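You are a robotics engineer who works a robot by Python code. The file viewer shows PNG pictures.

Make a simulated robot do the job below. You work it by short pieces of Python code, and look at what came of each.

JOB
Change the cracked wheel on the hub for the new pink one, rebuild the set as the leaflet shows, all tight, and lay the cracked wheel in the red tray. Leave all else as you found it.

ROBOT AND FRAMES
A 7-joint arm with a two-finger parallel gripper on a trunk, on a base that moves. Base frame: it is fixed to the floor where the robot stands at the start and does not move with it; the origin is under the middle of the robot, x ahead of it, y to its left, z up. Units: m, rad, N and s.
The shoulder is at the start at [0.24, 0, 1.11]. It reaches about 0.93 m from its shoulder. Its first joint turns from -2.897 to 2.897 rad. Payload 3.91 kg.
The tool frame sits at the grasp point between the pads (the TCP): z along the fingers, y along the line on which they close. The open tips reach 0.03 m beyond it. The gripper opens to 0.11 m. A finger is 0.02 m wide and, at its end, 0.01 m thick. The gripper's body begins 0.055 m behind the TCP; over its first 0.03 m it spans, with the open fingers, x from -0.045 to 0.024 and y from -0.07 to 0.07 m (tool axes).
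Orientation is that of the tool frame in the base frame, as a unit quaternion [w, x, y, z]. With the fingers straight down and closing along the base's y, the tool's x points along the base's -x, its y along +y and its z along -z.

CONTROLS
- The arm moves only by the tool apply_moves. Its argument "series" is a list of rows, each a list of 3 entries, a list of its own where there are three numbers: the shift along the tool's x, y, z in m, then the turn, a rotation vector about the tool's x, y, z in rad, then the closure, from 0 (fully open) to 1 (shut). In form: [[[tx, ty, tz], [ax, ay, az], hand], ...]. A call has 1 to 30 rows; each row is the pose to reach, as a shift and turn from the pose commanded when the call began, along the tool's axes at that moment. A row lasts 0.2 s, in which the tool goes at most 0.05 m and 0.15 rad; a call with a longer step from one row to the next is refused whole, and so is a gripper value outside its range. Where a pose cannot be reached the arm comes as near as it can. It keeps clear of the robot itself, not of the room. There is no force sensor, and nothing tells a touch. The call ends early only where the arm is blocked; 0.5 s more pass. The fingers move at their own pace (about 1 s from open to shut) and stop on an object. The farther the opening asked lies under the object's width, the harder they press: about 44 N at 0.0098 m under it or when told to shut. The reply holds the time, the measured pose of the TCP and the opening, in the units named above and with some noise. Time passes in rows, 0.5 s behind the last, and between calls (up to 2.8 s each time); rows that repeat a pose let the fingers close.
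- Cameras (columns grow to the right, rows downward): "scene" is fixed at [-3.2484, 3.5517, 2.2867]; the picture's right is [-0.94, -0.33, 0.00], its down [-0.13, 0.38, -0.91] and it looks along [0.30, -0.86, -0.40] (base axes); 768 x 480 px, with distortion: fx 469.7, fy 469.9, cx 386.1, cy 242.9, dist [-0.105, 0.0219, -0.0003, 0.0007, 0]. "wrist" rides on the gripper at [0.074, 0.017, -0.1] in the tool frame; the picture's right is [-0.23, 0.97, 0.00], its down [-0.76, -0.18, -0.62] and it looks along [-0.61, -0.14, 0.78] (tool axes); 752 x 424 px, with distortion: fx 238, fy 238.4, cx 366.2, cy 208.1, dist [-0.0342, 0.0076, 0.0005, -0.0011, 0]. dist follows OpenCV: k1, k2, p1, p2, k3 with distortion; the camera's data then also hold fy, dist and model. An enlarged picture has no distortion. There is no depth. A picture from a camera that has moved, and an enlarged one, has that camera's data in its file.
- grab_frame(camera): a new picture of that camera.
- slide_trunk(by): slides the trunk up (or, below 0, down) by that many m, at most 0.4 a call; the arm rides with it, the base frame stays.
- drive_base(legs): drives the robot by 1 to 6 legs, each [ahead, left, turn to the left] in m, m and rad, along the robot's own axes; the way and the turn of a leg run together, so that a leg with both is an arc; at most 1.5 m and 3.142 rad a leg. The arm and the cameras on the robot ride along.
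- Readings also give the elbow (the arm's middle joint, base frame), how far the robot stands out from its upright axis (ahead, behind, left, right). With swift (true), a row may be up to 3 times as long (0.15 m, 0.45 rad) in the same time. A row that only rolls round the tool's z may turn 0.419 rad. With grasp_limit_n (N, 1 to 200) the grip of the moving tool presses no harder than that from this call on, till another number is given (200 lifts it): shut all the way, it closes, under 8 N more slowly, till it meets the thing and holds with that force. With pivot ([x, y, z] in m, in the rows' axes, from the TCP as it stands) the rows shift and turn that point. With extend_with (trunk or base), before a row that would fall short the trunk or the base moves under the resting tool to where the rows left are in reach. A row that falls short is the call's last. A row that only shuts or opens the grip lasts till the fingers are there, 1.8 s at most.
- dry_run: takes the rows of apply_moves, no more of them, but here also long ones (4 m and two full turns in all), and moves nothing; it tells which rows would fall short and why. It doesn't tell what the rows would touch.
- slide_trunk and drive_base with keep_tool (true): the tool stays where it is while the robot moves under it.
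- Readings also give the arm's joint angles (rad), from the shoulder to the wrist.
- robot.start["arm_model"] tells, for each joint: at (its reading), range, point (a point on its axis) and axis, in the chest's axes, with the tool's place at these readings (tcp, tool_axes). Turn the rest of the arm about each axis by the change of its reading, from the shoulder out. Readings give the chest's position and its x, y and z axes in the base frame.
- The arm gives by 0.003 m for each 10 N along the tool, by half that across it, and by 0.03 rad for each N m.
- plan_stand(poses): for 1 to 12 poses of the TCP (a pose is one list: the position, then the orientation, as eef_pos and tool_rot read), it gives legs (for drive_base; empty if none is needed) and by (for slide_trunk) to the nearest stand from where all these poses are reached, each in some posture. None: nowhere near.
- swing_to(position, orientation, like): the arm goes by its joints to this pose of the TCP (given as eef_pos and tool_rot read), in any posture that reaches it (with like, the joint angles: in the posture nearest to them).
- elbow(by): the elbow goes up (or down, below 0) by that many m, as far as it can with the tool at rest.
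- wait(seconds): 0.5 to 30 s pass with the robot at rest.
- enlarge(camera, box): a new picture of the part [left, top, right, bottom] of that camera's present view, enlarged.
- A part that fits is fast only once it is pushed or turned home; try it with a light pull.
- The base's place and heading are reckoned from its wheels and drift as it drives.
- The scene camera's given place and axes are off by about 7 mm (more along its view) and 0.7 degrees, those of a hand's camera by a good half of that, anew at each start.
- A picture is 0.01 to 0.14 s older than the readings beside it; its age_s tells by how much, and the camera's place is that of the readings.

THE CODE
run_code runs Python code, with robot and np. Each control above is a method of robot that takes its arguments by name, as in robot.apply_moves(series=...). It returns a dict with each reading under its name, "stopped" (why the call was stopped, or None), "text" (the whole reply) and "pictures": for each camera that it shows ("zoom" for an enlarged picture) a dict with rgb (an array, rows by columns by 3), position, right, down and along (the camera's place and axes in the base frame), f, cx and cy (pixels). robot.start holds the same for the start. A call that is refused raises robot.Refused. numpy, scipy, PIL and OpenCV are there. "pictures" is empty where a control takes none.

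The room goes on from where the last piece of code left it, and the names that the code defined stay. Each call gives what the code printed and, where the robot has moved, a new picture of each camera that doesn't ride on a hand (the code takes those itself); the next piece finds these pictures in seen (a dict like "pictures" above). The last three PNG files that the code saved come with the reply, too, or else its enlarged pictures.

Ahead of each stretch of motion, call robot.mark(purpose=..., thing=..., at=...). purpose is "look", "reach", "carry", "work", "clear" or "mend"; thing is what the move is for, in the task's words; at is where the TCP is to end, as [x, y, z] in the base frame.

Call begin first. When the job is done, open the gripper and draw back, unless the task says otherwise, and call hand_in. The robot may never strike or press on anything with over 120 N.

Request:
begin()

```text
The code runs in /workdir/runs/start0.
time: 0.0
eef_pos: [0.4863, -0.269, 1.1659]
tool_rot: [0.0, -0.001, 1.0, 0.0]
gripper_width: 0.1102
joint angles: [-0.304, 1.958, 1.065, 2.002, 0.99, 1.822, 1.267]
elbow: [0.5642, 0.0683, 1.2624]
trunk travel left (down, up): [-0.625, 0.057]
robot x, y, heading: [-0.0007, -0.0022, -0.001]
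stands out: [0.634, 0.34, 0.34, 0.34]
chest position: [0.1397, -0.0006, 1.1108]
chest axes: [[1.0, 0.0, 0.0], [0.0, 1.0, 0.0], [0.0, 0.0, 1.0]]
at 0 s; pictures: scene
```

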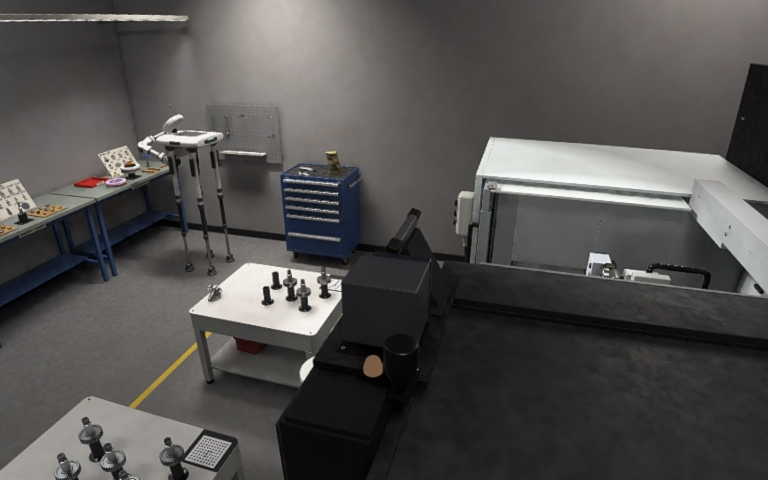

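```python
from PIL import Image
print(robot.start.keys())
print(robot.start["arm_model"])
print(robot.start["text"])
r=robot.enlarge(camera="scene", box=[60,110,220,210])
Image.fromarray(r["pictures"]["zoom"]["rgb"]).save("z1.png")
r=robot.grab_frame(camera="wrist")
print({k:v for k,v in r["pictures"]["wrist"].items() if k!="rgb"})
Image.fromarray(r["pictures"]["wrist"]["rgb"]).save("w1.png")
```

```text
dict_keys(['stopped', 'text', 'time', 'eef_pos', 'tool_rot', 'gripper_width', 'joint angles', 'elbow', 'trunk travel left (down, up)', 'robot x, y, heading', 'stands out', 'chest position', 'chest axes', 'pictures', 'arm_model'])
{'at': [-0.30439, 1.95878, 1.06465, 2.00224, 0.98995, 1.82247, 1.26711], 'range': [[-2.86234, 2.86234], [-1.15192, 2.16421], [-2.56563, 2.56563], [0.03491, 2.56563], [-2.86234, 2.86234], [-2.00713, 2.00713], [-3.00197, 3.00197]], 'point': [[0.1, 0.0, 0.1], [0.1, 0.0, 0.0], [0.1954, 0.03, 0.0409], [0.421, 0.0685, 0.152], [0.4172, -0.0421, 0.1995], [0.3462, -0.2683, 0.2606], [0.3462, -0.2683, 0.1906]], 'axis': [[0.0, 0.0, -1.0], [0.2998, -0.954, 0.0], [0.8831, 0.2775, 0.3783], [0.461, -0.3633, -0.8096], [-0.2901, -0.9239, 0.2494], [0.9541, -0.2996, -0.0001], [-0.0002, -0.0003, -1.0]], 'slides': [False, False, False, False, False, False, False], 'tcp': [0.3461, -0.2684, 0.0556], 'tool_axes': [[-1.0, 0.0006, 0.0002], [0.0006, 1.0, -0.0003], [-0.0002, -0.0003, -1.0]]}
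time: 0.0
eef_pos: [0.4863, -0.269, 1.1659]
tool_rot: [0.0, -0.001, 1.0, 0.0]
gripper_width: 0.1102
joint angles: [-0.304, 1.958, 1.065, 2.002, 0.99, 1.822, 1.267]
elbow: [0.5642, 0.0683, 1.2624]
trunk travel left (down, up): [-0.625, 0.057]
robot x, y, heading: [-0.0007, -0.0022, -0.001]
stands out: [0.634, 0.34, 0.34, 0.34]
chest position: [0.1397, -0.0006, 1.1108]
chest axes: [[1.0, 0.0, 0.0], [0.0, 1.0, 0.0], [0.0, 0.0, 1.0]]
{'position': array([ 0.4108, -0.2504,  1.2656]), 'right': array([2.285e-01, 9.735e-01, 5.000e-04]), 'down': array([ 0.7605, -0.1788,  0.6242]), 'along': array([ 0.6078, -0.1422, -0.7813]), 'f': 238.0, 'cx': 366.2, 'cy': 208.1, 'fy': 238.4, 'dist': array([-0.0342,  0.0076,  0.0005, -0.0011,  0.    ]), 'model': 'radial', 'age_s': 0.073}
at 0 s; pictures: z1.png, w1.png
```

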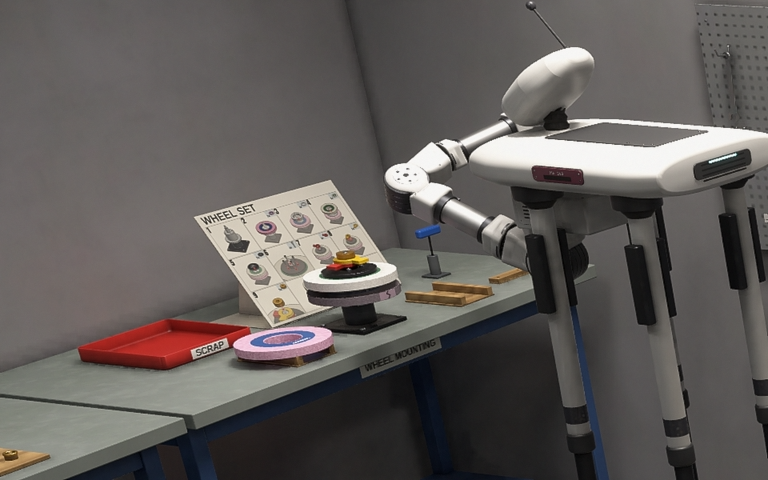

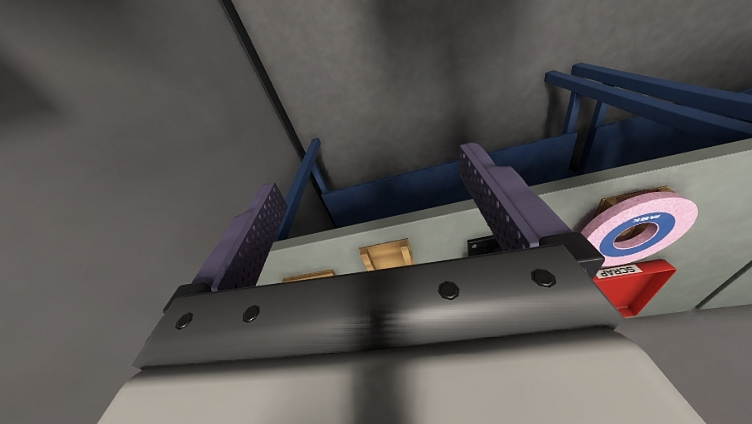

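```python
import cv2
def zoom(cam, box, name, up=1):
    r=robot.enlarge(camera=cam, box=box)
    p=r["pictures"]["zoom"]
    im=Image.fromarray(p["rgb"])
    if up!=1: im=im.resize((int(im.width*up),int(im.height*up)),Image.LANCZOS)
    im.save(name)
    print({k:v for k,v in p.items() if k!="rgb"}, p["rgb"].shape)
    return p
zs1=zoom("scene",[96,142,144,182],"z1.png",1.5)
zs2=zoom("scene",[116,150,180,190],"z2.png",1.5)
zs3=zoom("scene",[72,160,136,200],"z3.png",1.5)
```

```text
{'position': array([-3.2484,  3.5517,  2.2867]), 'right': array([-0.9446, -0.3281,  0.    ]), 'down': array([-0.1326,  0.3818, -0.9147]), 'along': array([ 0.3001, -0.864 , -0.4042]), 'f': 5265.4, 'cx': 3487.9, 'cy': 1183.3, 'age_s': 0.101} (480, 768, 3)
{'position': array([-3.2484,  3.5517,  2.2867]), 'right': array([-0.9446, -0.3281,  0.    ]), 'down': array([-0.1326,  0.3818, -0.9147]), 'along': array([ 0.3001, -0.864 , -0.4042]), 'f': 5121.0, 'cx': 3066.1, 'cy': 1061.0, 'age_s': 0.101} (480, 768, 3)
{'position': array([-3.2484,  3.5517,  2.2867]), 'right': array([-0.9446, -0.3281,  0.    ]), 'down': array([-0.1326,  0.3818, -0.9147]), 'along': array([ 0.3001, -0.864 , -0.4042]), 'f': 4963.6, 'cx': 3497.0, 'cy': 934.2, 'age_s': 0.101} (480, 768, 3)
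at 0 s; pictures: z1.png, z2.png, z3.png
```

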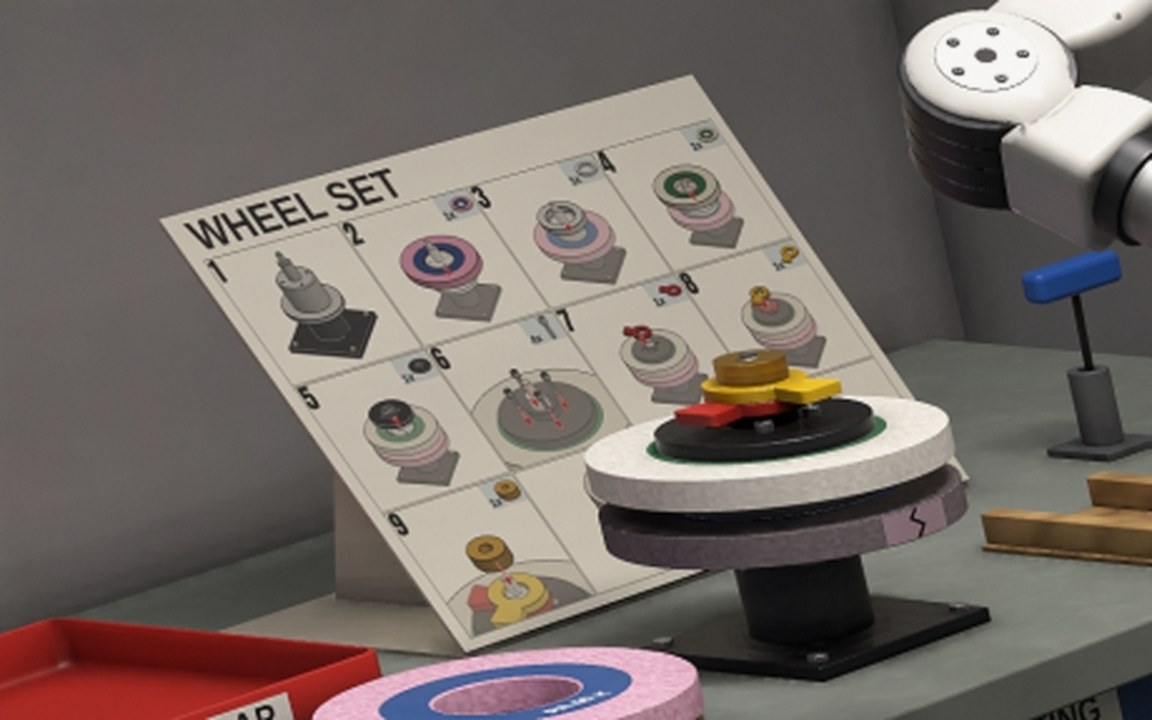

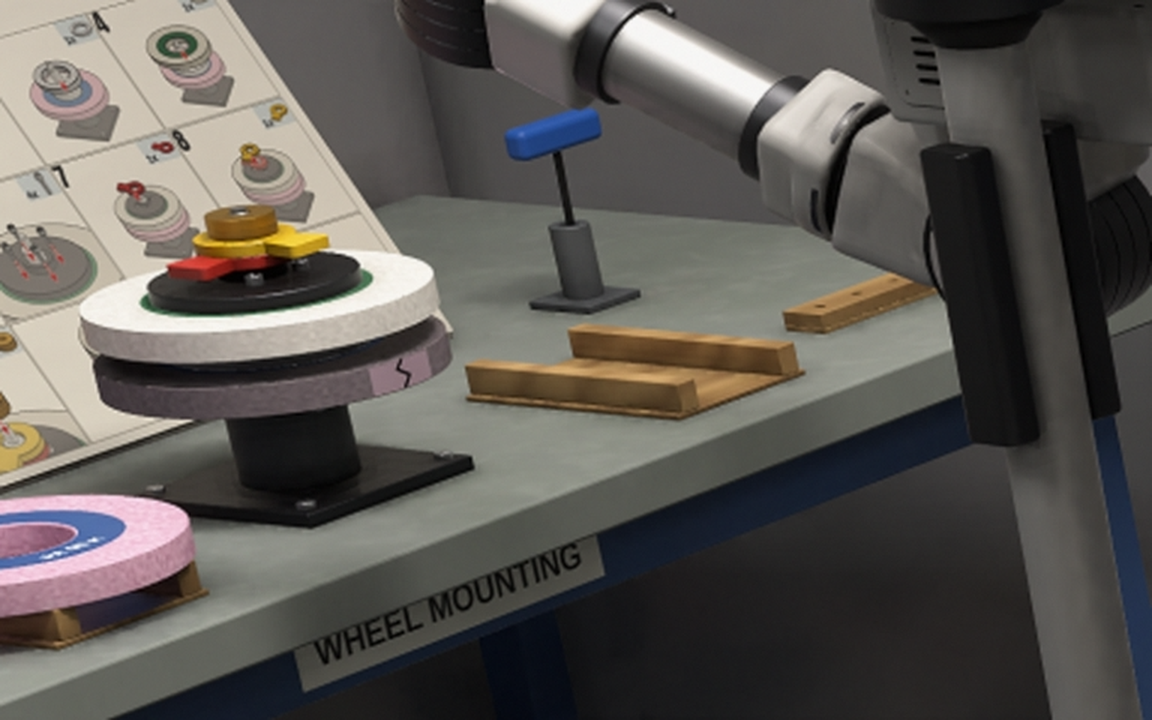

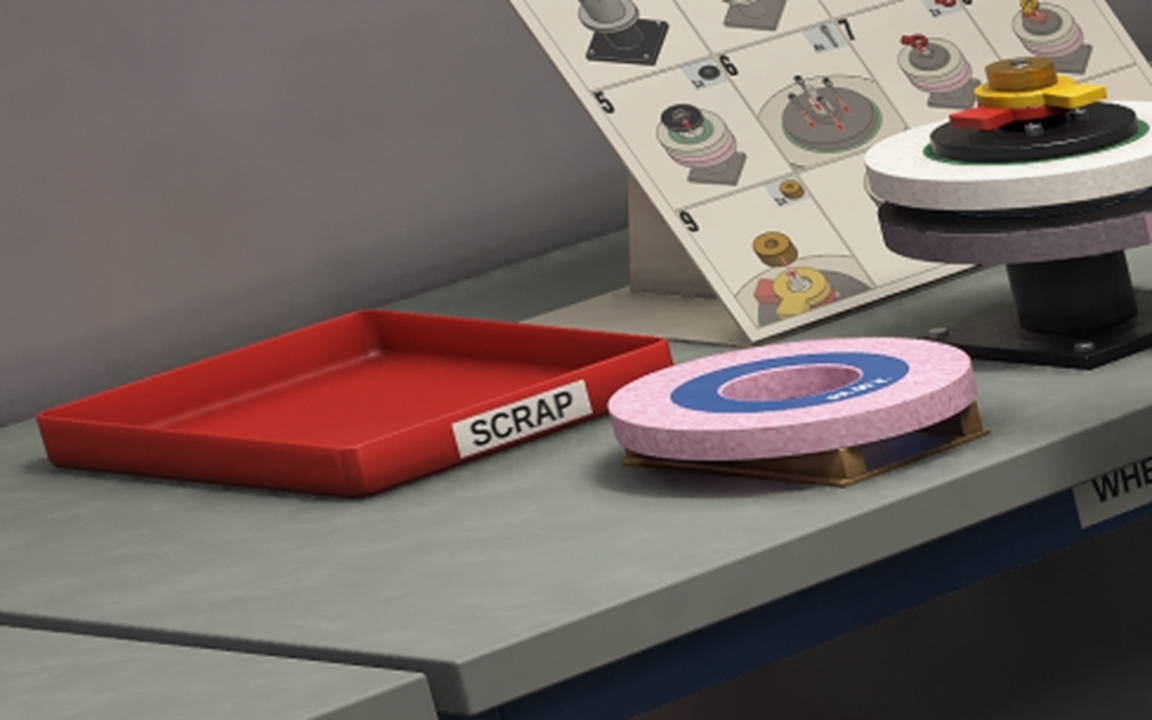

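```python
zw1=zoom("wrist",[560,160,720,330],"z1.png",1.5)
zw2=zoom("wrist",[270,210,520,310],"z2.png",1.5)
zs0=zoom("scene",[70,130,198,210],"z3.png",2)
```

```text
{'position': array([ 0.4108, -0.2504,  1.2656]), 'right': array([2.285e-01, 9.735e-01, 5.000e-04]), 'down': array([ 0.7605, -0.1788,  0.6242]), 'along': array([ 0.6078, -0.1422, -0.7813]), 'f': 566.1, 'cx': -208.6, 'cy': 119.8, 'age_s': 0.073} (421, 752, 3)
{'position': array([ 0.4108, -0.2504,  1.2656]), 'right': array([2.285e-01, 9.735e-01, 5.000e-04]), 'down': array([ 0.7605, -0.1788,  0.6242]), 'along': array([ 0.6078, -0.1422, -0.7813]), 'f': 704.4, 'cx': 287.3, 'cy': 54.0, 'age_s': 0.073} (421, 752, 3)
{'position': array([-3.2484,  3.5517,  2.2867]), 'right': array([-0.9446, -0.3281,  0.    ]), 'down': array([-0.1326,  0.3818, -0.9147]), 'along': array([ 0.3001, -0.864 , -0.4042]), 'f': 2530.0, 'cx': 1799.7, 'cy': 650.9, 'age_s': 0.101} (480, 768, 3)
at 0 s; pictures: z1.png, z2.png, z3.png
```

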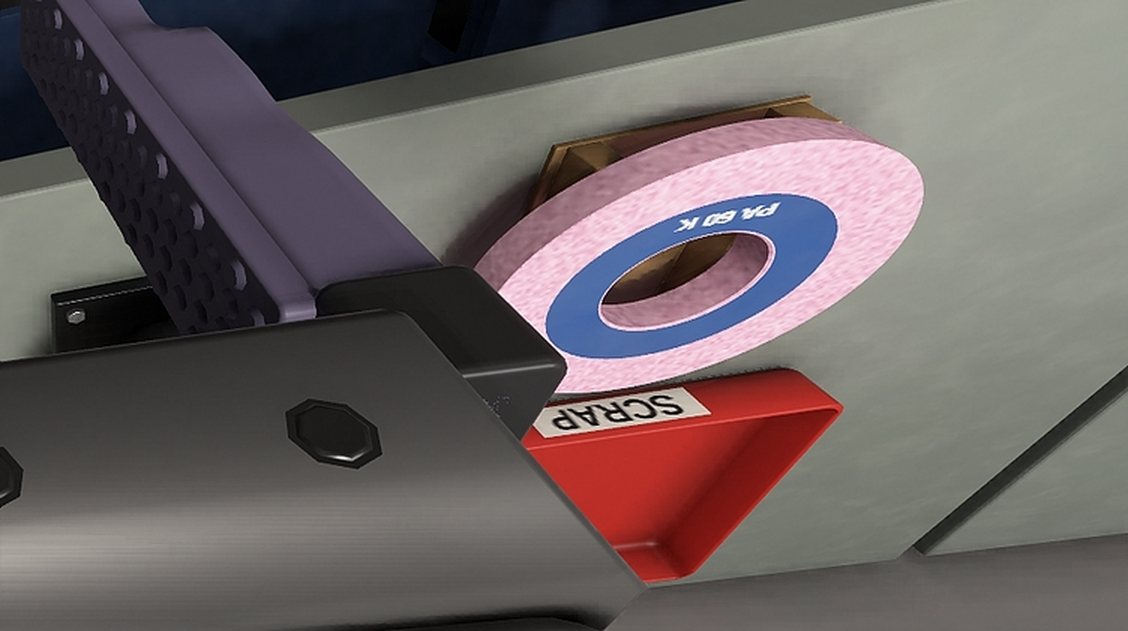

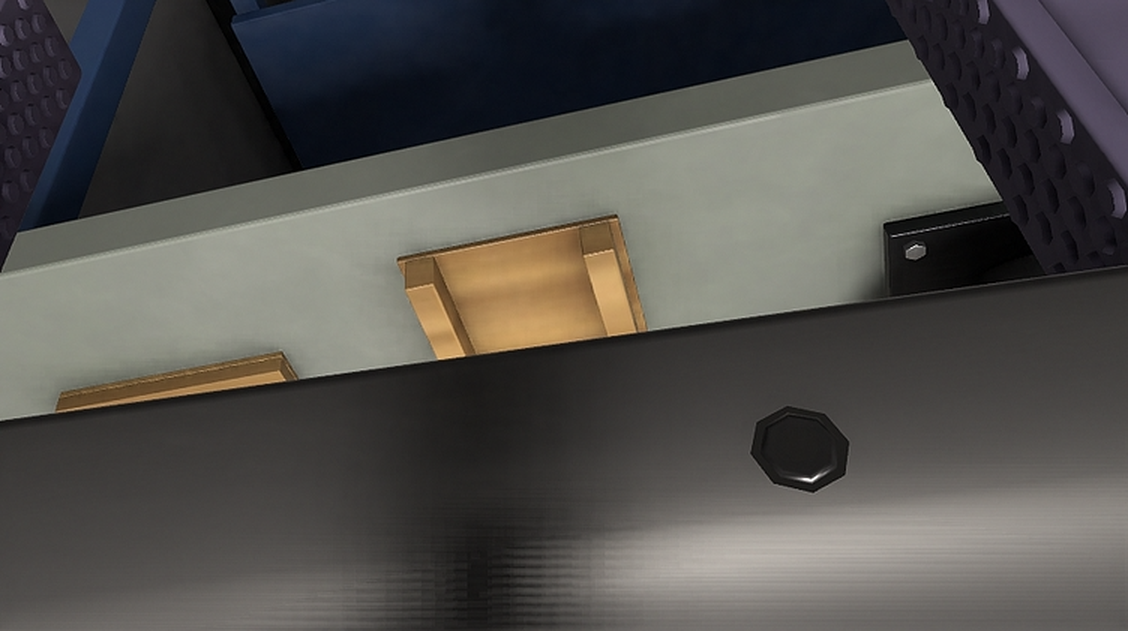

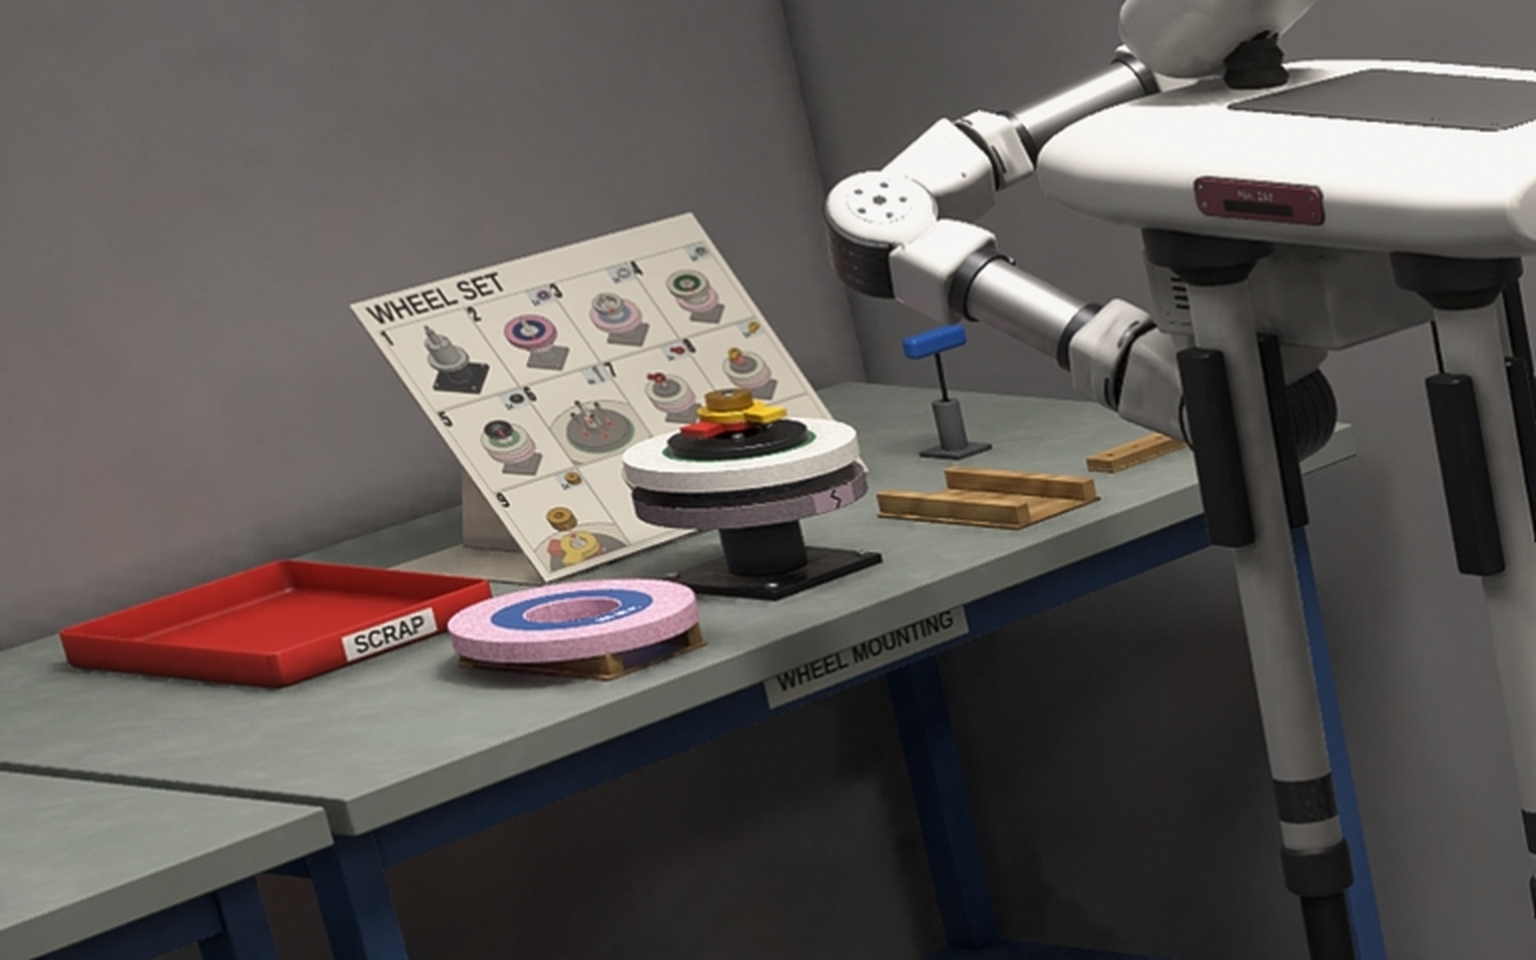

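```python
from scipy.spatial.transform import Rotation as Rot
from scipy.optimize import least_squares
np.set_printoptions(precision=4,suppress=True,linewidth=150)
def ray(p,u,v,s=1):
    u=(u+0.5)/s-0.5; v=(v+0.5)/s-0.5
    if 'dist' in p and p.get('dist') is not None:
        K=np.array([[p['f'],0,p['cx']],[0,p.get('fy',p['f']),p['cy']],[0,0,1]])
        x,y=cv2.undistortPoints(np.array([[[u,v]]],float),K,np.array(p['dist']))[0,0]
    else:
        x=(u-p['cx'])/p['f']; y=(v-p['cy'])/p['f']
    d=x*p['right']+y*p['down']+p['along']
    return np.array(p['position']),d/np.linalg.norm(d)
def tri(*rays):
    A=np.zeros((3,3));b=np.zeros(3)
    for o,d in rays:
        M=np.eye(3)-np.outer(d,d);A+=M;b+=M@o
    X=np.linalg.solve(A,b)
    return X,[float(np.linalg.norm(np.cross(X-o,d))) for o,d in rays]
def atz(r,z):
    o,d=r; return o+d*(z-o[2])/d[2]
def proj(p,X,s=1):
    X=np.atleast_2d(X)-p['position']
    x=X@p['right']/(X@p['along']); y=X@p['down']/(X@p['along'])
    if 'dist' in p and p.get('dist') is not None:
        k1,k2,p1,p2,k3=p['dist']; r2=x*x+y*y; g=1+k1*r2+k2*r2**2+k3*r2**3
        x,y=x*g+2*p1*x*y+p2*(r2+2*x*x), y*g+p1*(r2+2*y*y)+2*p2*x*y
    return (np.stack([x*p['f']+p['cx'], y*p.get('fy',p['f'])+p['cy']],1)+0.5)*s-0.5
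print("pink centre",tri(ray(zw1,688,280,1.5),ray(zs3,792,380,1.5)))
print("pink rest corner +y",tri(ray(zw1,808,97,1.5),ray(zs3,848,484,1.5)))
print("pink rest corner -y",tri(ray(zw1,553,146,1.5),ray(zs3,989,433,1.5)))
print("tray corner",tri(ray(zw1,842,408,1.5),ray(zs3,348,449,1.5)))
print("rest corner +y",tri(ray(zw2,616,215,1.5),ray(zs2,683,417,1.5)))
print("rest corner -y",tri(ray(zw2,398,259,1.5),ray(zs2,804,373,1.5)))
print("hub bolt -y",tri(ray(zw2,914,252,1.5),ray(zs2,447,455,1.5)))
print("strip",tri(ray(zw2,282,353,1.5),ray(zs2,825,333,1.5)))
```

```text
pink centre (array([0.8537, 0.1947, 0.9691]), [0.02300506249016371, 0.023005062490163743])
pink rest corner +y (array([0.7711, 0.242 , 0.9278]), [0.01907260247689571, 0.019072602476895992])
pink rest corner -y (array([0.7753, 0.1303, 0.929 ]), [0.019595708983629393, 0.019595708983629393])
tray corner (array([1.0276, 0.3665, 0.9546]), [0.0228814977757377, 0.022881497775737985])
rest corner +y (array([ 0.7639, -0.2414,  0.9512]), [0.015182383957164617, 0.01518238395716489])
rest corner -y (array([ 0.7561, -0.338 ,  0.96  ]), [0.012639530532900579, 0.012639530532900333])
hub bolt -y (array([ 0.8276, -0.1112,  0.949 ]), [0.018798902916412688, 0.01879890291641309])
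strip (array([ 0.7993, -0.4045,  0.967 ]), [0.012902911664797113, 0.012902911664796853])
at 0 s; pictures: none, as the robot has not moved
```

```python
AM=robot.start["arm_model"]
Q0=np.array(AM['at']);QR=np.array(AM['range']);PT=np.array(AM['point']);AX=np.array(AM['axis']);AX/=np.linalg.norm(AX,axis=1)[:,None]
TCP0=np.array(AM['tcp']);RT0=Rot.from_matrix(np.array(AM['tool_axes']).T).as_matrix()
def rodr(a,t):
    K=np.array([[0,-a[2],a[1]],[a[2],0,-a[0]],[-a[1],a[0],0]]);return np.eye(3)+np.sin(t)*K+(1-np.cos(t))*K@K
def fk(q,full=False):
    R=np.eye(3);t=np.zeros(3);pts=[];axs=[]
    for i in range(7):
        pts.append(R@PT[i]+t);axs.append(R@AX[i])
        Ri=rodr(AX[i],q[i]-Q0[i]);t=t+R@(PT[i]-Ri@PT[i]);R=R@Ri
    if full: return R@TCP0+t,R@RT0,np.array(pts),np.array(axs)
    return R@TCP0+t,R@RT0
p,R,pts,axs=fk(np.zeros(7),True)
print(p,R,pts,axs,sep="\n")
# refine scene cam rotation
pairs=[((zw1,808,97,1.5),(zs3,848,484,1.5),0.003),((zw1,553,146,1.5),(zs3,989,433,1.5),0.003),((zw2,616,215,1.5),(zs2,683,417,1.5),0.003),((zw2,398,259,1.5),(zs2,804,373,1.5),0.003),((zw2,282,353,1.5),(zs2,825,333,1.5),0.0),((zw2,914,252,1.5),(zs2,447,455,1.5),0.013)]
elb=np.array([0.14,0,1.111])+PT[3]
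def res(x):
    Rs=Rot.from_rotvec(x[:3]).as_matrix();Rw=Rot.from_rotvec(x[3:6]).as_matrix();out=[]
    for a,b,h in pairs:
        o,d=ray(*a);X=atz((o,Rw@d),x[6]+h);o2,d2=ray(*b)
        out+=list(np.cross(X-o2,Rs@d2)/0.002)
    o2,d2=ray(zs0,879,199,2);X=elb-AX[3]*x[7]
    out+=list(np.cross(X-o2,Rs@d2)/0.003)
    out+=list(x[:3]/0.012)+list(x[3:6]/0.007)+[(x[7]-0.045)/0.015]
    return np.array(out)
s=least_squares(res,[0,0,0,0,0,0,0.92,0.045]);print(s.x,s.cost)
RS=Rot.from_rotvec(s.x[:3]).as_matrix();ZT=s.x[6]
def sray(p,u,v,s=1):
    o,d=ray(p,u,v,s);return o,RS@d
for n,a in dict(plate_near=(zs2,312,527,1.5),plate_r=(zs2,473,470,1.5),keybase=(zs2,585,303,1.5),rest1=(zs2,683,417,1.5),rest2=(zs2,804,373,1.5),rest3=(zs2,468,400,1.5),tray1=(zs3,362,495,1.5),tray2=(zs3,52,465,1.5),leafL=(zs3,752,342,1.5),edge=(zs3,455,662,1.5),edge2=(zs0,1352,425,2),back=(zs0,850,382,2),pr1=(zs3,848,484,1.5),pr2=(zs3,989,433,1.5),pr3=(zs3,623,463,1.5)).items():
    print(n,atz(sray(*a),ZT))
```

```text
[ 0.0999 -0.0001 -0.925 ]
[[-1.     -0.0001  0.0001]
 [-0.0001  1.     -0.    ]
 [-0.0001 -0.     -1.    ]]
[[ 0.1     0.      0.1   ]
 [ 0.1     0.      0.    ]
 [ 0.1     0.     -0.108 ]
 [ 0.1353 -0.     -0.36  ]
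 [ 0.1    -0.     -0.4751]
 [ 0.1    -0.     -0.72  ]
 [ 0.1    -0.0001 -0.79  ]]
[[ 0.      0.     -1.    ]
 [ 0.0001 -1.      0.    ]
 [-0.     -0.     -1.    ]
 [ 0.0001 -1.     -0.    ]
 [ 0.      0.     -1.    ]
 [ 0.0001 -1.      0.    ]
 [ 0.0001 -0.     -1.    ]]
[ 0.0106  0.0052  0.0021 -0.0031 -0.0002  0.0038  0.8838  0.0513] 3.8302098741966852
plate_near [0.8492 0.0197 0.8838]
plate_r [ 0.8544 -0.1137  0.8838]
keybase [ 1.106  -0.4608  0.8838]
rest1 [ 0.8221 -0.257   0.8838]
rest2 [ 0.8278 -0.3689  0.8838]
rest3 [ 0.9879 -0.2415  0.8838]
tray1 [1.0552 0.3777 0.8838]
tray2 [1.2922 0.3963 0.8838]
leafL [1.109  0.0454 0.8838]
edge [0.7214 0.5966 0.8838]
edge2 [ 0.7957 -0.6946  0.8838]
back [ 1.4502 -0.6585  0.8838]
pr1 [0.7918 0.2604 0.8838]
pr2 [0.797  0.149  0.8838]
pr3 [0.9604 0.2742 0.8838]
at 0 s; pictures: none, as the robot has not moved
```

```python
def Rdown(yaw=0.0,pitch=0.0):
    # yaw 0: tool x = -X, y=+Y ; pitch>0 : fingers lean ahead (toward +X before yaw)
    R0=np.diag([-1.,1.,-1.])
    return Rot.from_euler('z',yaw).as_matrix()@Rot.from_euler('y',-pitch).as_matrix()@R0
def ik(p,R,q0,it=150,wn=0.02):
    q=np.array(q0,float);mid=QR.mean(1);hw=(QR[:,1]-QR[:,0])/2
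    for k in range(it):
        pp,RR,pts,axs=fk(q,True)
        e=np.r_[p-pp,0.3*Rot.from_matrix(R@RR.T).as_rotvec()]
        J=np.vstack([np.cross(axs,pp-pts).T,0.3*axs.T])
        Ji=J.T@np.linalg.inv(J@J.T+1e-4*np.eye(6))
        n=-((q-mid)/hw)**7*wn*10*(k<it-15)
        dq=Ji@e+(np.eye(7)-Ji@J)@n
        m=np.abs(dq).max()
        if m>0.3:dq*=0.3/m
        q=np.clip(q+dq,QR[:,0],QR[:,1])
    pp,RR=fk(q)
    err=np.linalg.norm(np.r_[p-pp,0.3*Rot.from_matrix(R@RR.T).as_rotvec()])
    return q,err,np.minimum(q-QR[:,0],QR[:,1]-q).min()
for adv,lat in [(0.2,-0.1),(0.3,-0.2),(0.33,-0.25),(0.3,-0.3)]:
  for cz in [1.11,1.165]:
    ch=np.array([0.14+adv,lat,cz]);print("base",adv,lat,cz)
    for n,P in dict(hub=(0.92,-0.04,1.03),hubhi=(0.92,-0.04,1.2),key=(1.1,-0.46,1.0),keyhi=(1.1,-0.46,1.12),strip=(0.87,-0.55,0.92)).items():
        q,e,m=ik(np.array(P)-ch,Rdown(),Q0,80);print("  ",n,np.round(q,2),round(e,4),round(m,2))
```

```text
base 0.2 -0.1 1.11
   hub [-1.06  1.81  1.43  1.81  1.31  1.65  2.36] 0.0 0.36
   hubhi [-1.    2.01  1.23  1.54  1.11  1.9   2.45] 0.0 0.11
   key [0.33 1.7  1.56 0.33 1.54 1.69 2.47] 0.034 0.3
   keyhi [0.32 1.87 1.54 0.33 1.51 1.84 2.47] 0.0581 0.17
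   strip [0.18 1.67 1.66 1.26 1.45 1.51 1.71] 0.0 0.49
base 0.2 -0.1 1.165
   hub [-1.06  1.74  1.52  1.85  1.39  1.57  2.35] 0.0 0.42
   hubhi [-1.03  1.94  1.28  1.65  1.16  1.81  2.41] 0.0 0.2
   key [0.33 1.63 1.56 0.33 1.56 1.61 2.47] 0.0293 0.3
   keyhi [0.33 1.79 1.55 0.33 1.52 1.77 2.47] 0.0447 0.24
   strip [0.18 1.58 1.69 1.26 1.52 1.46 1.7 ] 0.0 0.55
base 0.3 -0.2 1.11
   hub [-1.46  1.79  1.35  2.06  1.28  1.66  2.51] 0.0 0.35
   hubhi [-1.41  1.99  1.09  1.78  1.03  1.9   2.58] 0.0 0.1
   key [-0.2   1.78  1.59  1.25  1.37  1.61  2.09] 0.0 0.39
   keyhi [-0.14  1.93  1.52  1.08  1.27  1.78  2.16] 0.0 0.22
   strip [-0.12  1.69  1.62  1.88  1.47  1.48  1.39] 0.0 0.47
base 0.3 -0.2 1.165
   hub [-1.47  1.73  1.47  2.1   1.38  1.58  2.5 ] 0.0 0.43
   hubhi [-1.44  1.92  1.16  1.9   1.1   1.82  2.55] 0.0 0.19
   key [-0.21  1.7   1.63  1.28  1.43  1.55  2.07] 0.0 0.46
   keyhi [-0.18  1.86  1.55  1.18  1.31  1.7   2.12] 0.0 0.3
   strip [-0.12  1.62  1.71  1.88  1.57  1.43  1.38] 0.0 0.55
base 0.33 -0.25 1.11
   hub [-1.61  1.77  1.34  2.07  1.29  1.67  2.64] 0.0 0.34
   hubhi [-1.55  1.97  1.07  1.8   1.04  1.92  2.7 ] 0.0 0.09
   key [-0.38  1.78  1.56  1.49  1.36  1.6   2.03] 0.0 0.38
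   keyhi [-0.34  1.93  1.44  1.33  1.24  1.77  2.09] 0.0 0.23
   strip [-0.26  1.7   1.61  2.08  1.48  1.48  1.32] 0.0 0.46
base 0.33 -0.25 1.165
   hub [-1.61  1.72  1.46  2.12  1.39  1.59  2.63] 0.0 0.37
   hubhi [-1.58  1.9   1.14  1.91  1.1   1.84  2.67] 0.0 0.17
   key [-0.38  1.71  1.62  1.52  1.43  1.53  2.01] 0.0 0.45
   keyhi [-0.36  1.87  1.49  1.42  1.29  1.69  2.06] 0.0 0.3
   strip [-0.24  1.63  1.71  2.08  1.59  1.42  1.31] 0.0 0.49
base 0.3 -0.3 1.11
   hub [-1.57  1.76  1.38  1.9   1.33  1.69  2.78] 0.0 0.22
   hubhi [-1.5   1.97  1.15  1.62  1.12  1.94  2.85] 0.0 0.07
   key [-0.45  1.78  1.56  1.43  1.37  1.61  2.16] 0.0 0.39
   keyhi [-0.4   1.93  1.46  1.27  1.25  1.78  2.22] 0.0 0.23
   strip [-0.41  1.7   1.6   2.12  1.48  1.48  1.44] 0.0 0.45
base 0.3 -0.3 1.165
   hub [-1.58  1.71  1.48  1.94  1.41  1.61  2.77] 0.0 0.23
   hubhi [-1.53  1.89  1.21  1.74  1.18  1.86  2.82] 0.0 0.15
   key [-0.45  1.71  1.62  1.46  1.43  1.54  2.14] 0.0 0.46
   keyhi [-0.43  1.86  1.5   1.36  1.3   1.7   2.18] 0.0 0.3
   strip [-0.4   1.63  1.71  2.11  1.6   1.42  1.43] 0.0 0.45
at 0 s; pictures: none, as the robot has not moved
```

```python
def show(r):
    for k in ['stopped','time','eef_pos','tool_rot','gripper_width','joint angles','robot x, y, heading','chest position']:
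        if k in r: print(k,r[k],end="; ")
    print()
def wpic(name=None,up=2):
    p=robot.grab_frame(camera="wrist")["pictures"]["wrist"]
    if name:
        Image.fromarray(p["rgb"]).resize((752*up,424*up),Image.LANCZOS).save(name)
    return p
robot.mark(purpose="reach",thing="brass nut on the hub",at=[0.786,-0.469,1.166])
r=robot.drive_base(legs=[[0.3,-0.2,0]]);show(r)
w2=wpic("w.png")
```

```text
stopped None; time 2.4; eef_pos [0.7841, -0.4637, 1.1669]; tool_rot [0.001, 0.002, 1.0, 0.0]; gripper_width 0.1102; joint angles [-0.304, 1.958, 1.065, 2.002, 0.99, 1.822, 1.267]; robot x, y, heading [0.301, -0.1933, 0.001]; chest position [0.4381, -0.195, 1.1101];
at 2 s; pictures: scene, w.png
```

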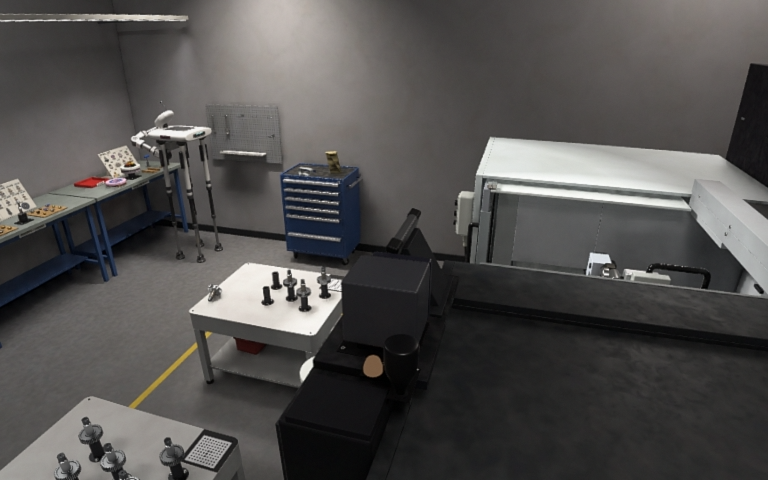

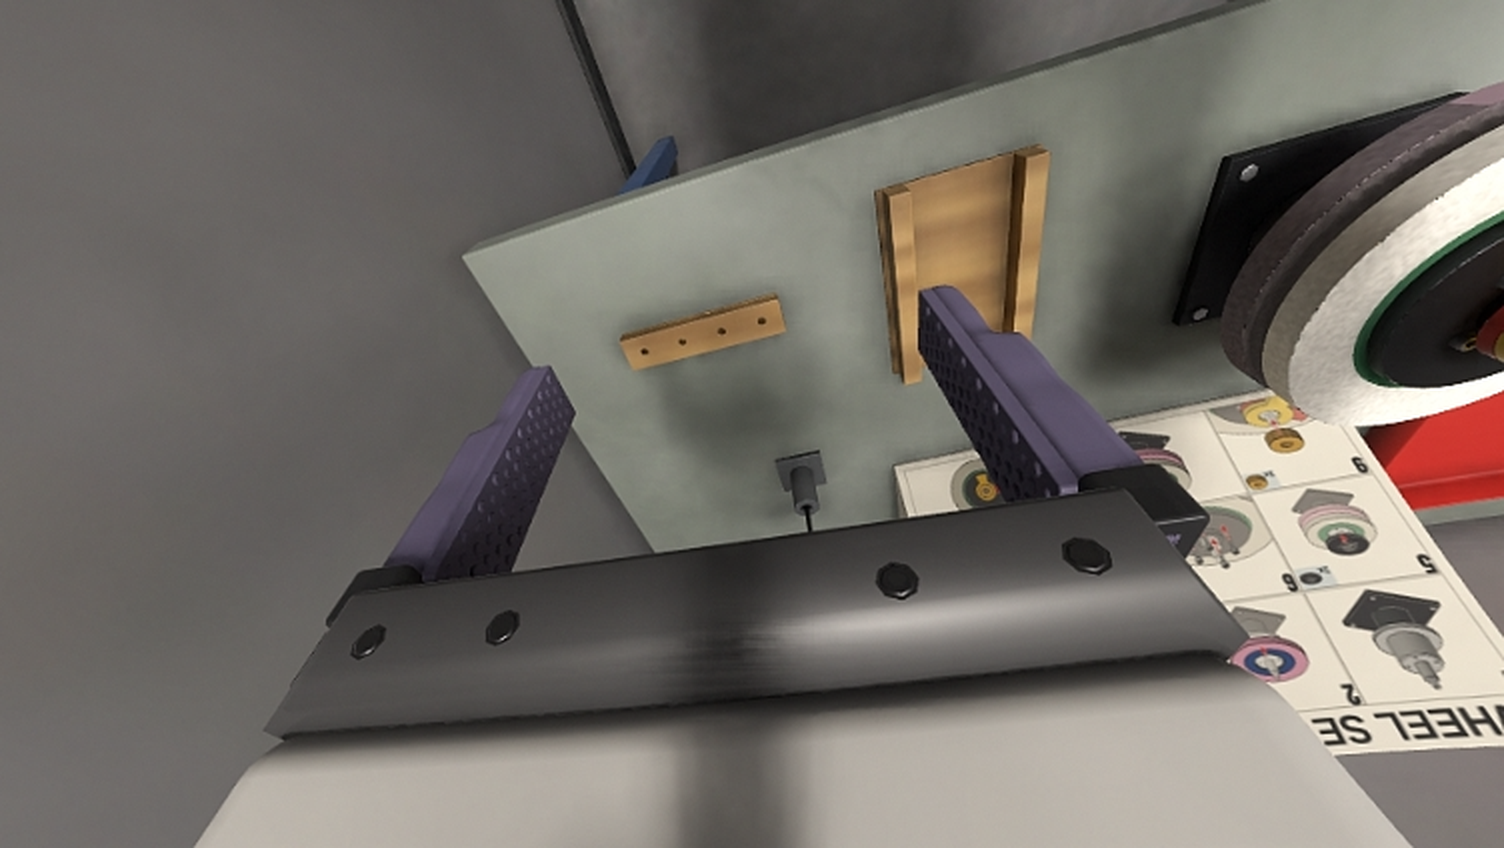

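```python
def zoom(cam, box, name=None, up=1, quiet=True):
    r=robot.enlarge(camera=cam, box=box)
    p=r["pictures"]["zoom"]
    if name:
        im=Image.fromarray(p["rgb"])
        if up!=1: im=im.resize((int(im.width*up),int(im.height*up)),Image.LANCZOS)
        im.save(name)
    if not quiet: print({k:v for k,v in p.items() if k!="rgb"}, p["rgb"].shape)
    return p
a_strip=zoom("wrist",[290,130,420,200],"z1.png",2)
a_rest=zoom("wrist",[420,60,660,200],"z2.png",2)
a_key=zoom("wrist",[370,200,520,280],"z3.png",2)
print(tri(ray(zw2,616,215,1.5),ray(w2,1049,151,2)))
print(tri(ray(zw2,398,259,1.5),ray(w2,875,192,2)))
print(tri(ray(zw2,914,252,1.5),ray(w2,1249,172,2)))
print(tri(ray(zw2,282,353,1.5),ray(w2,776,295,2)))
r=robot.grab_frame(camera="wrist");print(r.keys(),r['text'])
```

```text
(array([ 0.8164, -0.244 ,  0.8877]), [0.00495812133290733, 0.004958121332907429])
(array([ 0.8201, -0.3638,  0.8861]), [0.0006405307697739211, 0.0006405307697739967])
(array([ 0.8608, -0.1024,  0.9003]), [0.0011641712094346724, 0.001164171209434999])
(array([ 0.8862, -0.4508,  0.8831]), [0.00032307044731637877, 0.00032307044731645786])
dict_keys(['stopped', 'text', 'taken', 'pictures']) taken
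at 2 s; pictures: z1.png, z2.png, z3.png
```

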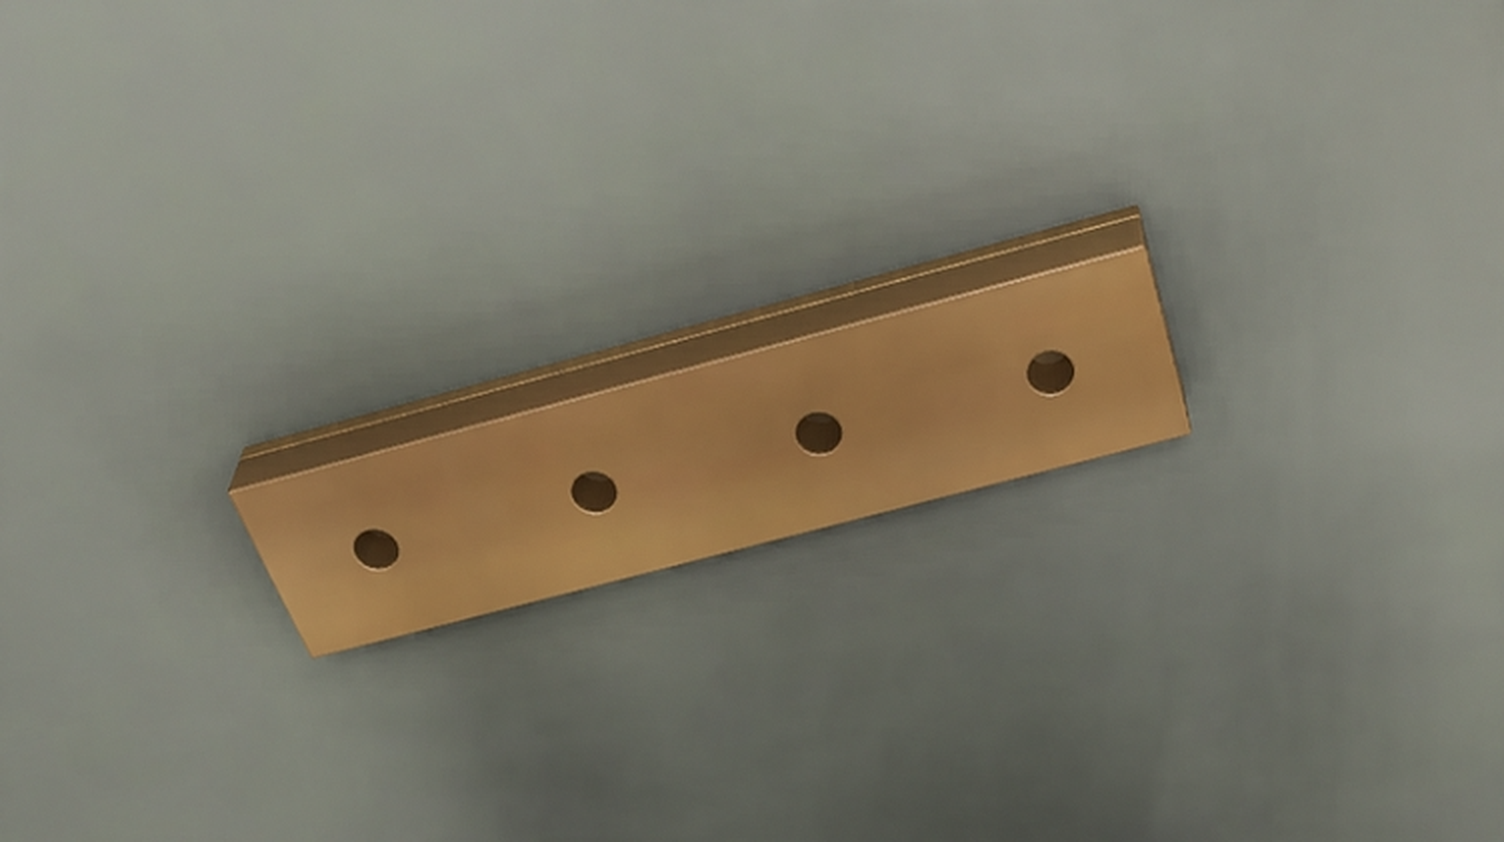

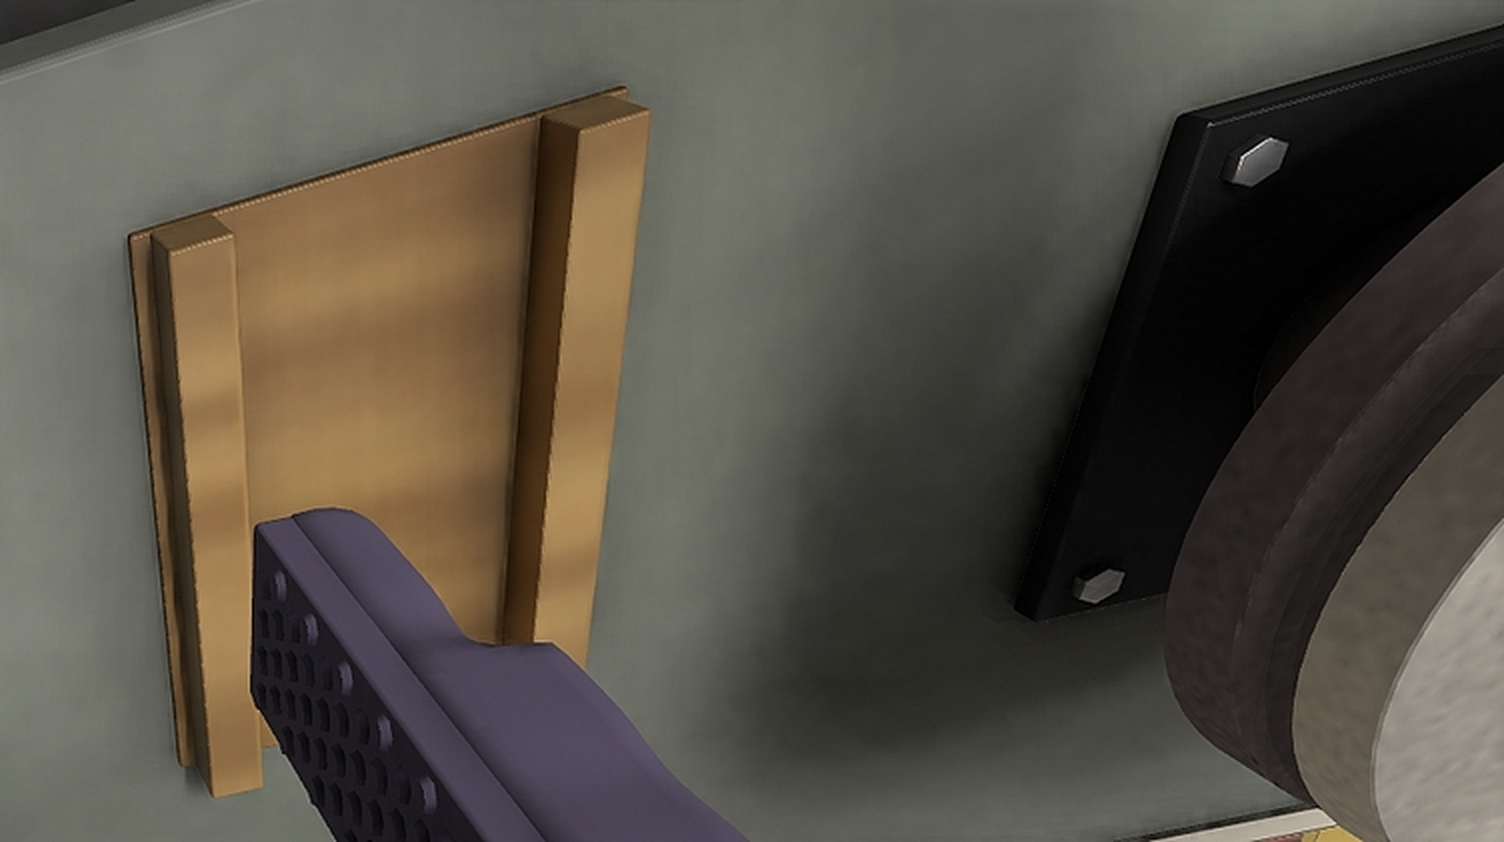

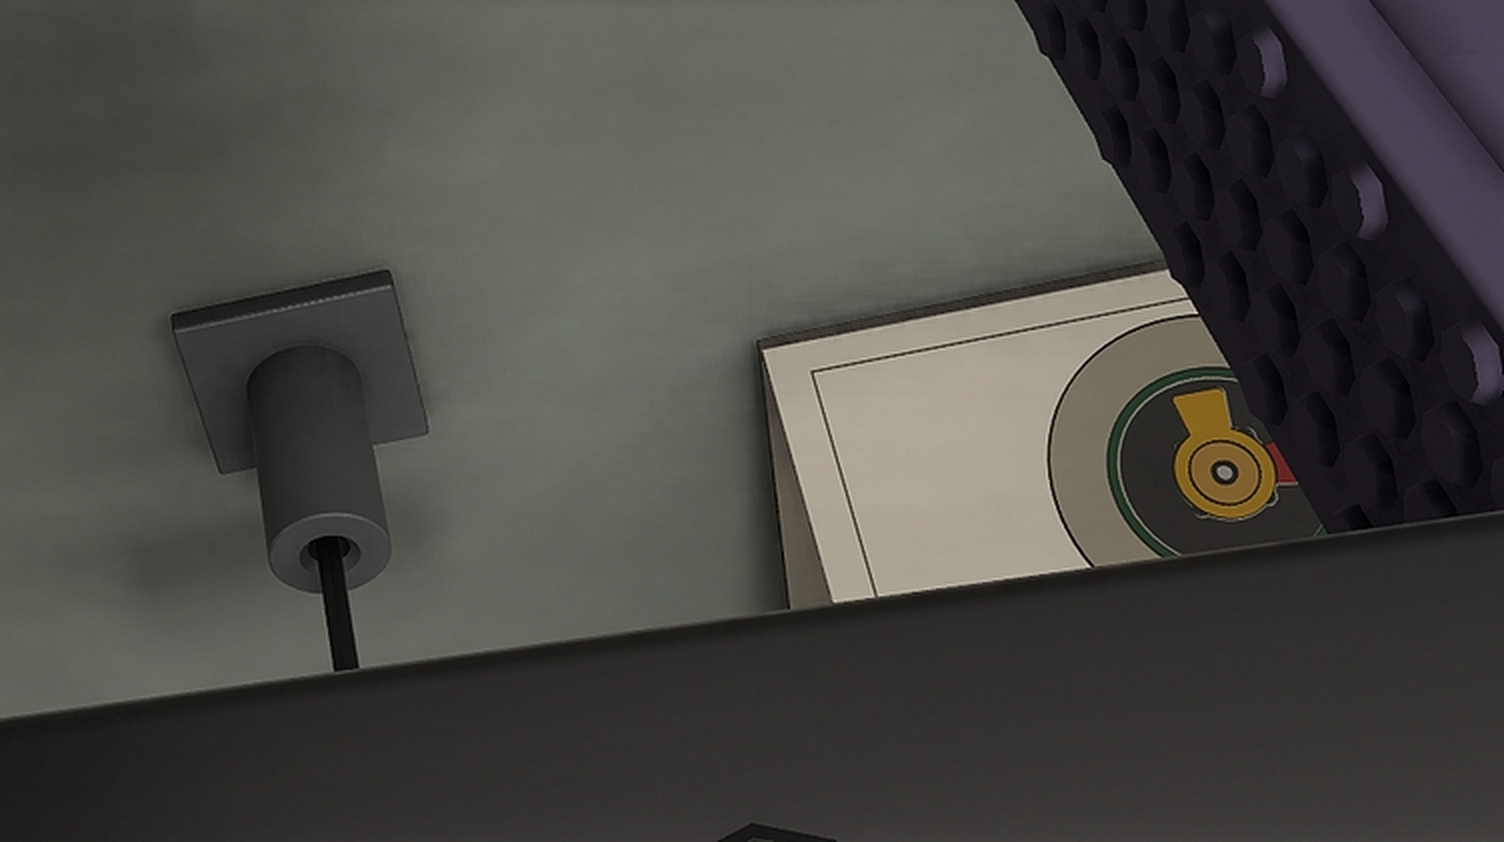

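```python
from scipy.spatial.transform import Slerp
def q2R(q): return Rot.from_quat([q[1],q[2],q[3],q[0]]).as_matrix()
def R2q(R):
    q=Rot.from_matrix(R).as_quat();return [float(q[3]),float(q[0]),float(q[1]),float(q[2])]
# nominal camera in tool frame
Rt=q2R([0.001,0.002,1.0,0.0])
CP=np.array([0.074,0.017,-0.1])
def camR(p): return np.stack([p['right'],p['down'],p['along']],1)
CR=(Rot.from_matrix([q2R([0.0,-0.001,1.0,0.0]).T@camR(zw1),Rt.T@camR(w2)]).mean()).as_matrix()
print(CR.T, Rt.T@(w2['position']-np.array([0.7841,-0.4637,1.1669])))
def fakecam(p,R):
    Rc=R@CR
    return dict(position=p+R@CP,right=Rc[:,0],down=Rc[:,1],along=Rc[:,2],f=238,fy=238.4,cx=366.2,cy=208.1,dist=w2['dist'])
ZT=0.883
def atx(r,x):
    o,d=r; return o+d*(x-o[0])/d[0]
print("leaf TL",tri(sray(zs1,161,219,1.5),ray(w2,1500,700,2)))
L_BR=atz(ray(a_key,760,345,2),ZT+0.002);print(L_BR)
print(atx(sray(zs1,161,219,1.5),1.25),atx(sray(zs1,692,75,1.5),1.25))
for u,v in [(376,549),(594,492),(819,432),(1051,371)]: print(atz(ray(a_strip,u,v,2),ZT+0.015))
print("key",atz(ray(a_key,300,380,2),ZT+0.005))
for u,v in [(464,256),(1260,8)]: print("edge",atz(ray(w2,u,v,2),ZT))
b1=atz(ray(a_rest,1260,162,2),ZT+0.016);b2=atz(ray(a_rest,1103,585,2),ZT+0.016);print(b1,b2)
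pts=np.array([[1.11,0.045,ZT],L_BR,[1.27,0.06,1.1],[1.27,-0.3,1.1],[0.915,-0.045,1.05],[1.11,-0.46,1.02]])
for P,yaw,pit in [((0.82,-0.25,1.22),0.35,0.6),((0.82,-0.22,1.22),0.35,0.8)]:
    print(proj(fakecam(np.array(P),Rdown(yaw,pit)),pts).round())
```

```text
[[-0.2291  0.9734  0.0002]
 [-0.761  -0.179  -0.6236]
 [-0.607  -0.1431  0.7818]] [ 0.0748  0.0171 -0.1005]
leaf TL (array([1.2496, 0.058 , 1.1333]), [0.012778773405611765, 0.01277877340561132])
[ 1.1173 -0.3571  0.885 ]
[1.25   0.0604 1.1464] [ 1.25   -0.3348  1.1528]
[ 0.9063 -0.5745  0.898 ]
[ 0.9044 -0.5384  0.898 ]
[ 0.9024 -0.5023  0.898 ]
[ 0.9006 -0.4662  0.898 ]
key [ 1.1012 -0.4606  0.888 ]
edge [ 0.7924 -0.6935  0.883 ]
edge [ 0.7651 -0.1186  0.883 ]
[ 0.8633 -0.0988  0.899 ] [ 0.9791 -0.093   0.899 ]
[[451. 102.]
 [272. 103.]
 [447. 210.]
 [310. 221.]
 [492.  94.]
 [211. 161.]]
[[436.  53.]
 [233.  59.]
 [430. 172.]
 [290. 188.]
 [473.  53.]
 [171. 132.]]
at 2 s; pictures: none, as the robot has not moved
```

```python
class S: pass
C=S(); C.p=np.array([0.7843,-0.4637,1.1662]); C.R=Rdown(0.002); C.h=0.0; C.log=[]
def toolpose(p):
    R=camR(p)@CR.T; return p['position']-R@CP,R
def mkrows(wps,p0=None,R0=None,h0=None):
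    """wps: (pos,R,hand,vmax[,wmax]); None keeps. returns list of absolute poses"""
    p0=C.p if p0 is None else p0;R0=C.R if R0 is None else R0;h0=C.h if h0 is None else h0
    out=[]
    for w in wps:
        p,R,h,v=w[:4]; wm=w[4] if len(w)>4 else 0.14
        p=p0 if p is None else np.array(p,float);h=h0 if h is None else h
        if R is None: rv=np.zeros(3)
        elif np.ndim(R)==0: rv=np.array([0,0,float(R)])      # roll about tool z
        else: rv=Rot.from_matrix(R0.T@R).as_rotvec()
        n=max(1,int(np.ceil(max(np.linalg.norm(p-p0)/v,np.linalg.norm(rv)/wm)-1e-9)))
        for i in range(1,n+1):
            t=i/n; out.append((p0+(p-p0)*t,R0@Rot.from_rotvec(rv*t).as_matrix(),h0+(h-h0)*t))
        p0,R0,h0=out[-1]
    return out
def rel(poses):
    return [[[float(x) for x in C.R.T@(p-C.p)],[float(x) for x in Rot.from_matrix(C.R.T@R).as_rotvec()],float(np.clip(h,0,1))] for p,R,h in poses]
def run(poses,quiet=False,**kw):
    for i in range(0,len(poses),30):
        ch=poses[i:i+30]
        r=robot.apply_moves(series=rel(ch),**kw)
        C.p,C.R,C.h=ch[-1]; C.r=r; C.q=np.array(r['joint angles'])
        dp=np.array(r['eef_pos'])-C.p; dr=Rot.from_matrix(q2R(r['tool_rot'])@C.R.T).as_rotvec()
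        C.log.append((C.p.copy(),C.R.copy(),dp,dr,r))
        if not quiet or r['stopped']: print("t",r['time'],"cmd",C.p,"dp mm",(dp*1000).round(1),"dr",dr.round(3),"w",r['gripper_width'],"q",r['joint angles'],"cz",r['chest position'][2])
        if r['stopped']:
            print("STOPPED",r['text']); raise RuntimeError("stopped")
    return r
def go(*wps,**kw): return run(mkrows(wps),**kw)
def dry(*wps):
    ps=mkrows(wps); 
    if len(ps)>30: ps=[ps[int(round(i))] for i in np.linspace(0,len(ps)-1,30)]
    print(robot.dry_run(series=rel(ps))['text'])
def H(w): return float(np.clip(1-w/0.11,0,1))
wp=((0.82,-0.24,1.22),Rdown(0.3,0.7),0,0.04)
dry(wp)
robot.mark(purpose="look",thing="leaflet",at=[0.82,-0.24,1.22])
go(wp)
w3=wpic("w.png")
```

```text
every row is in reach
t 4.3 cmd [ 0.82 -0.24  1.22] dp mm [ 0.4 -2.3 -0.3] dr [-0.     0.001 -0.007] w 0.1102 q [-1.105, 2.023, 0.63, 2.428, 1.26, 1.915, 1.384] cz 1.1112
at 4 s; pictures: scene, w.png
```

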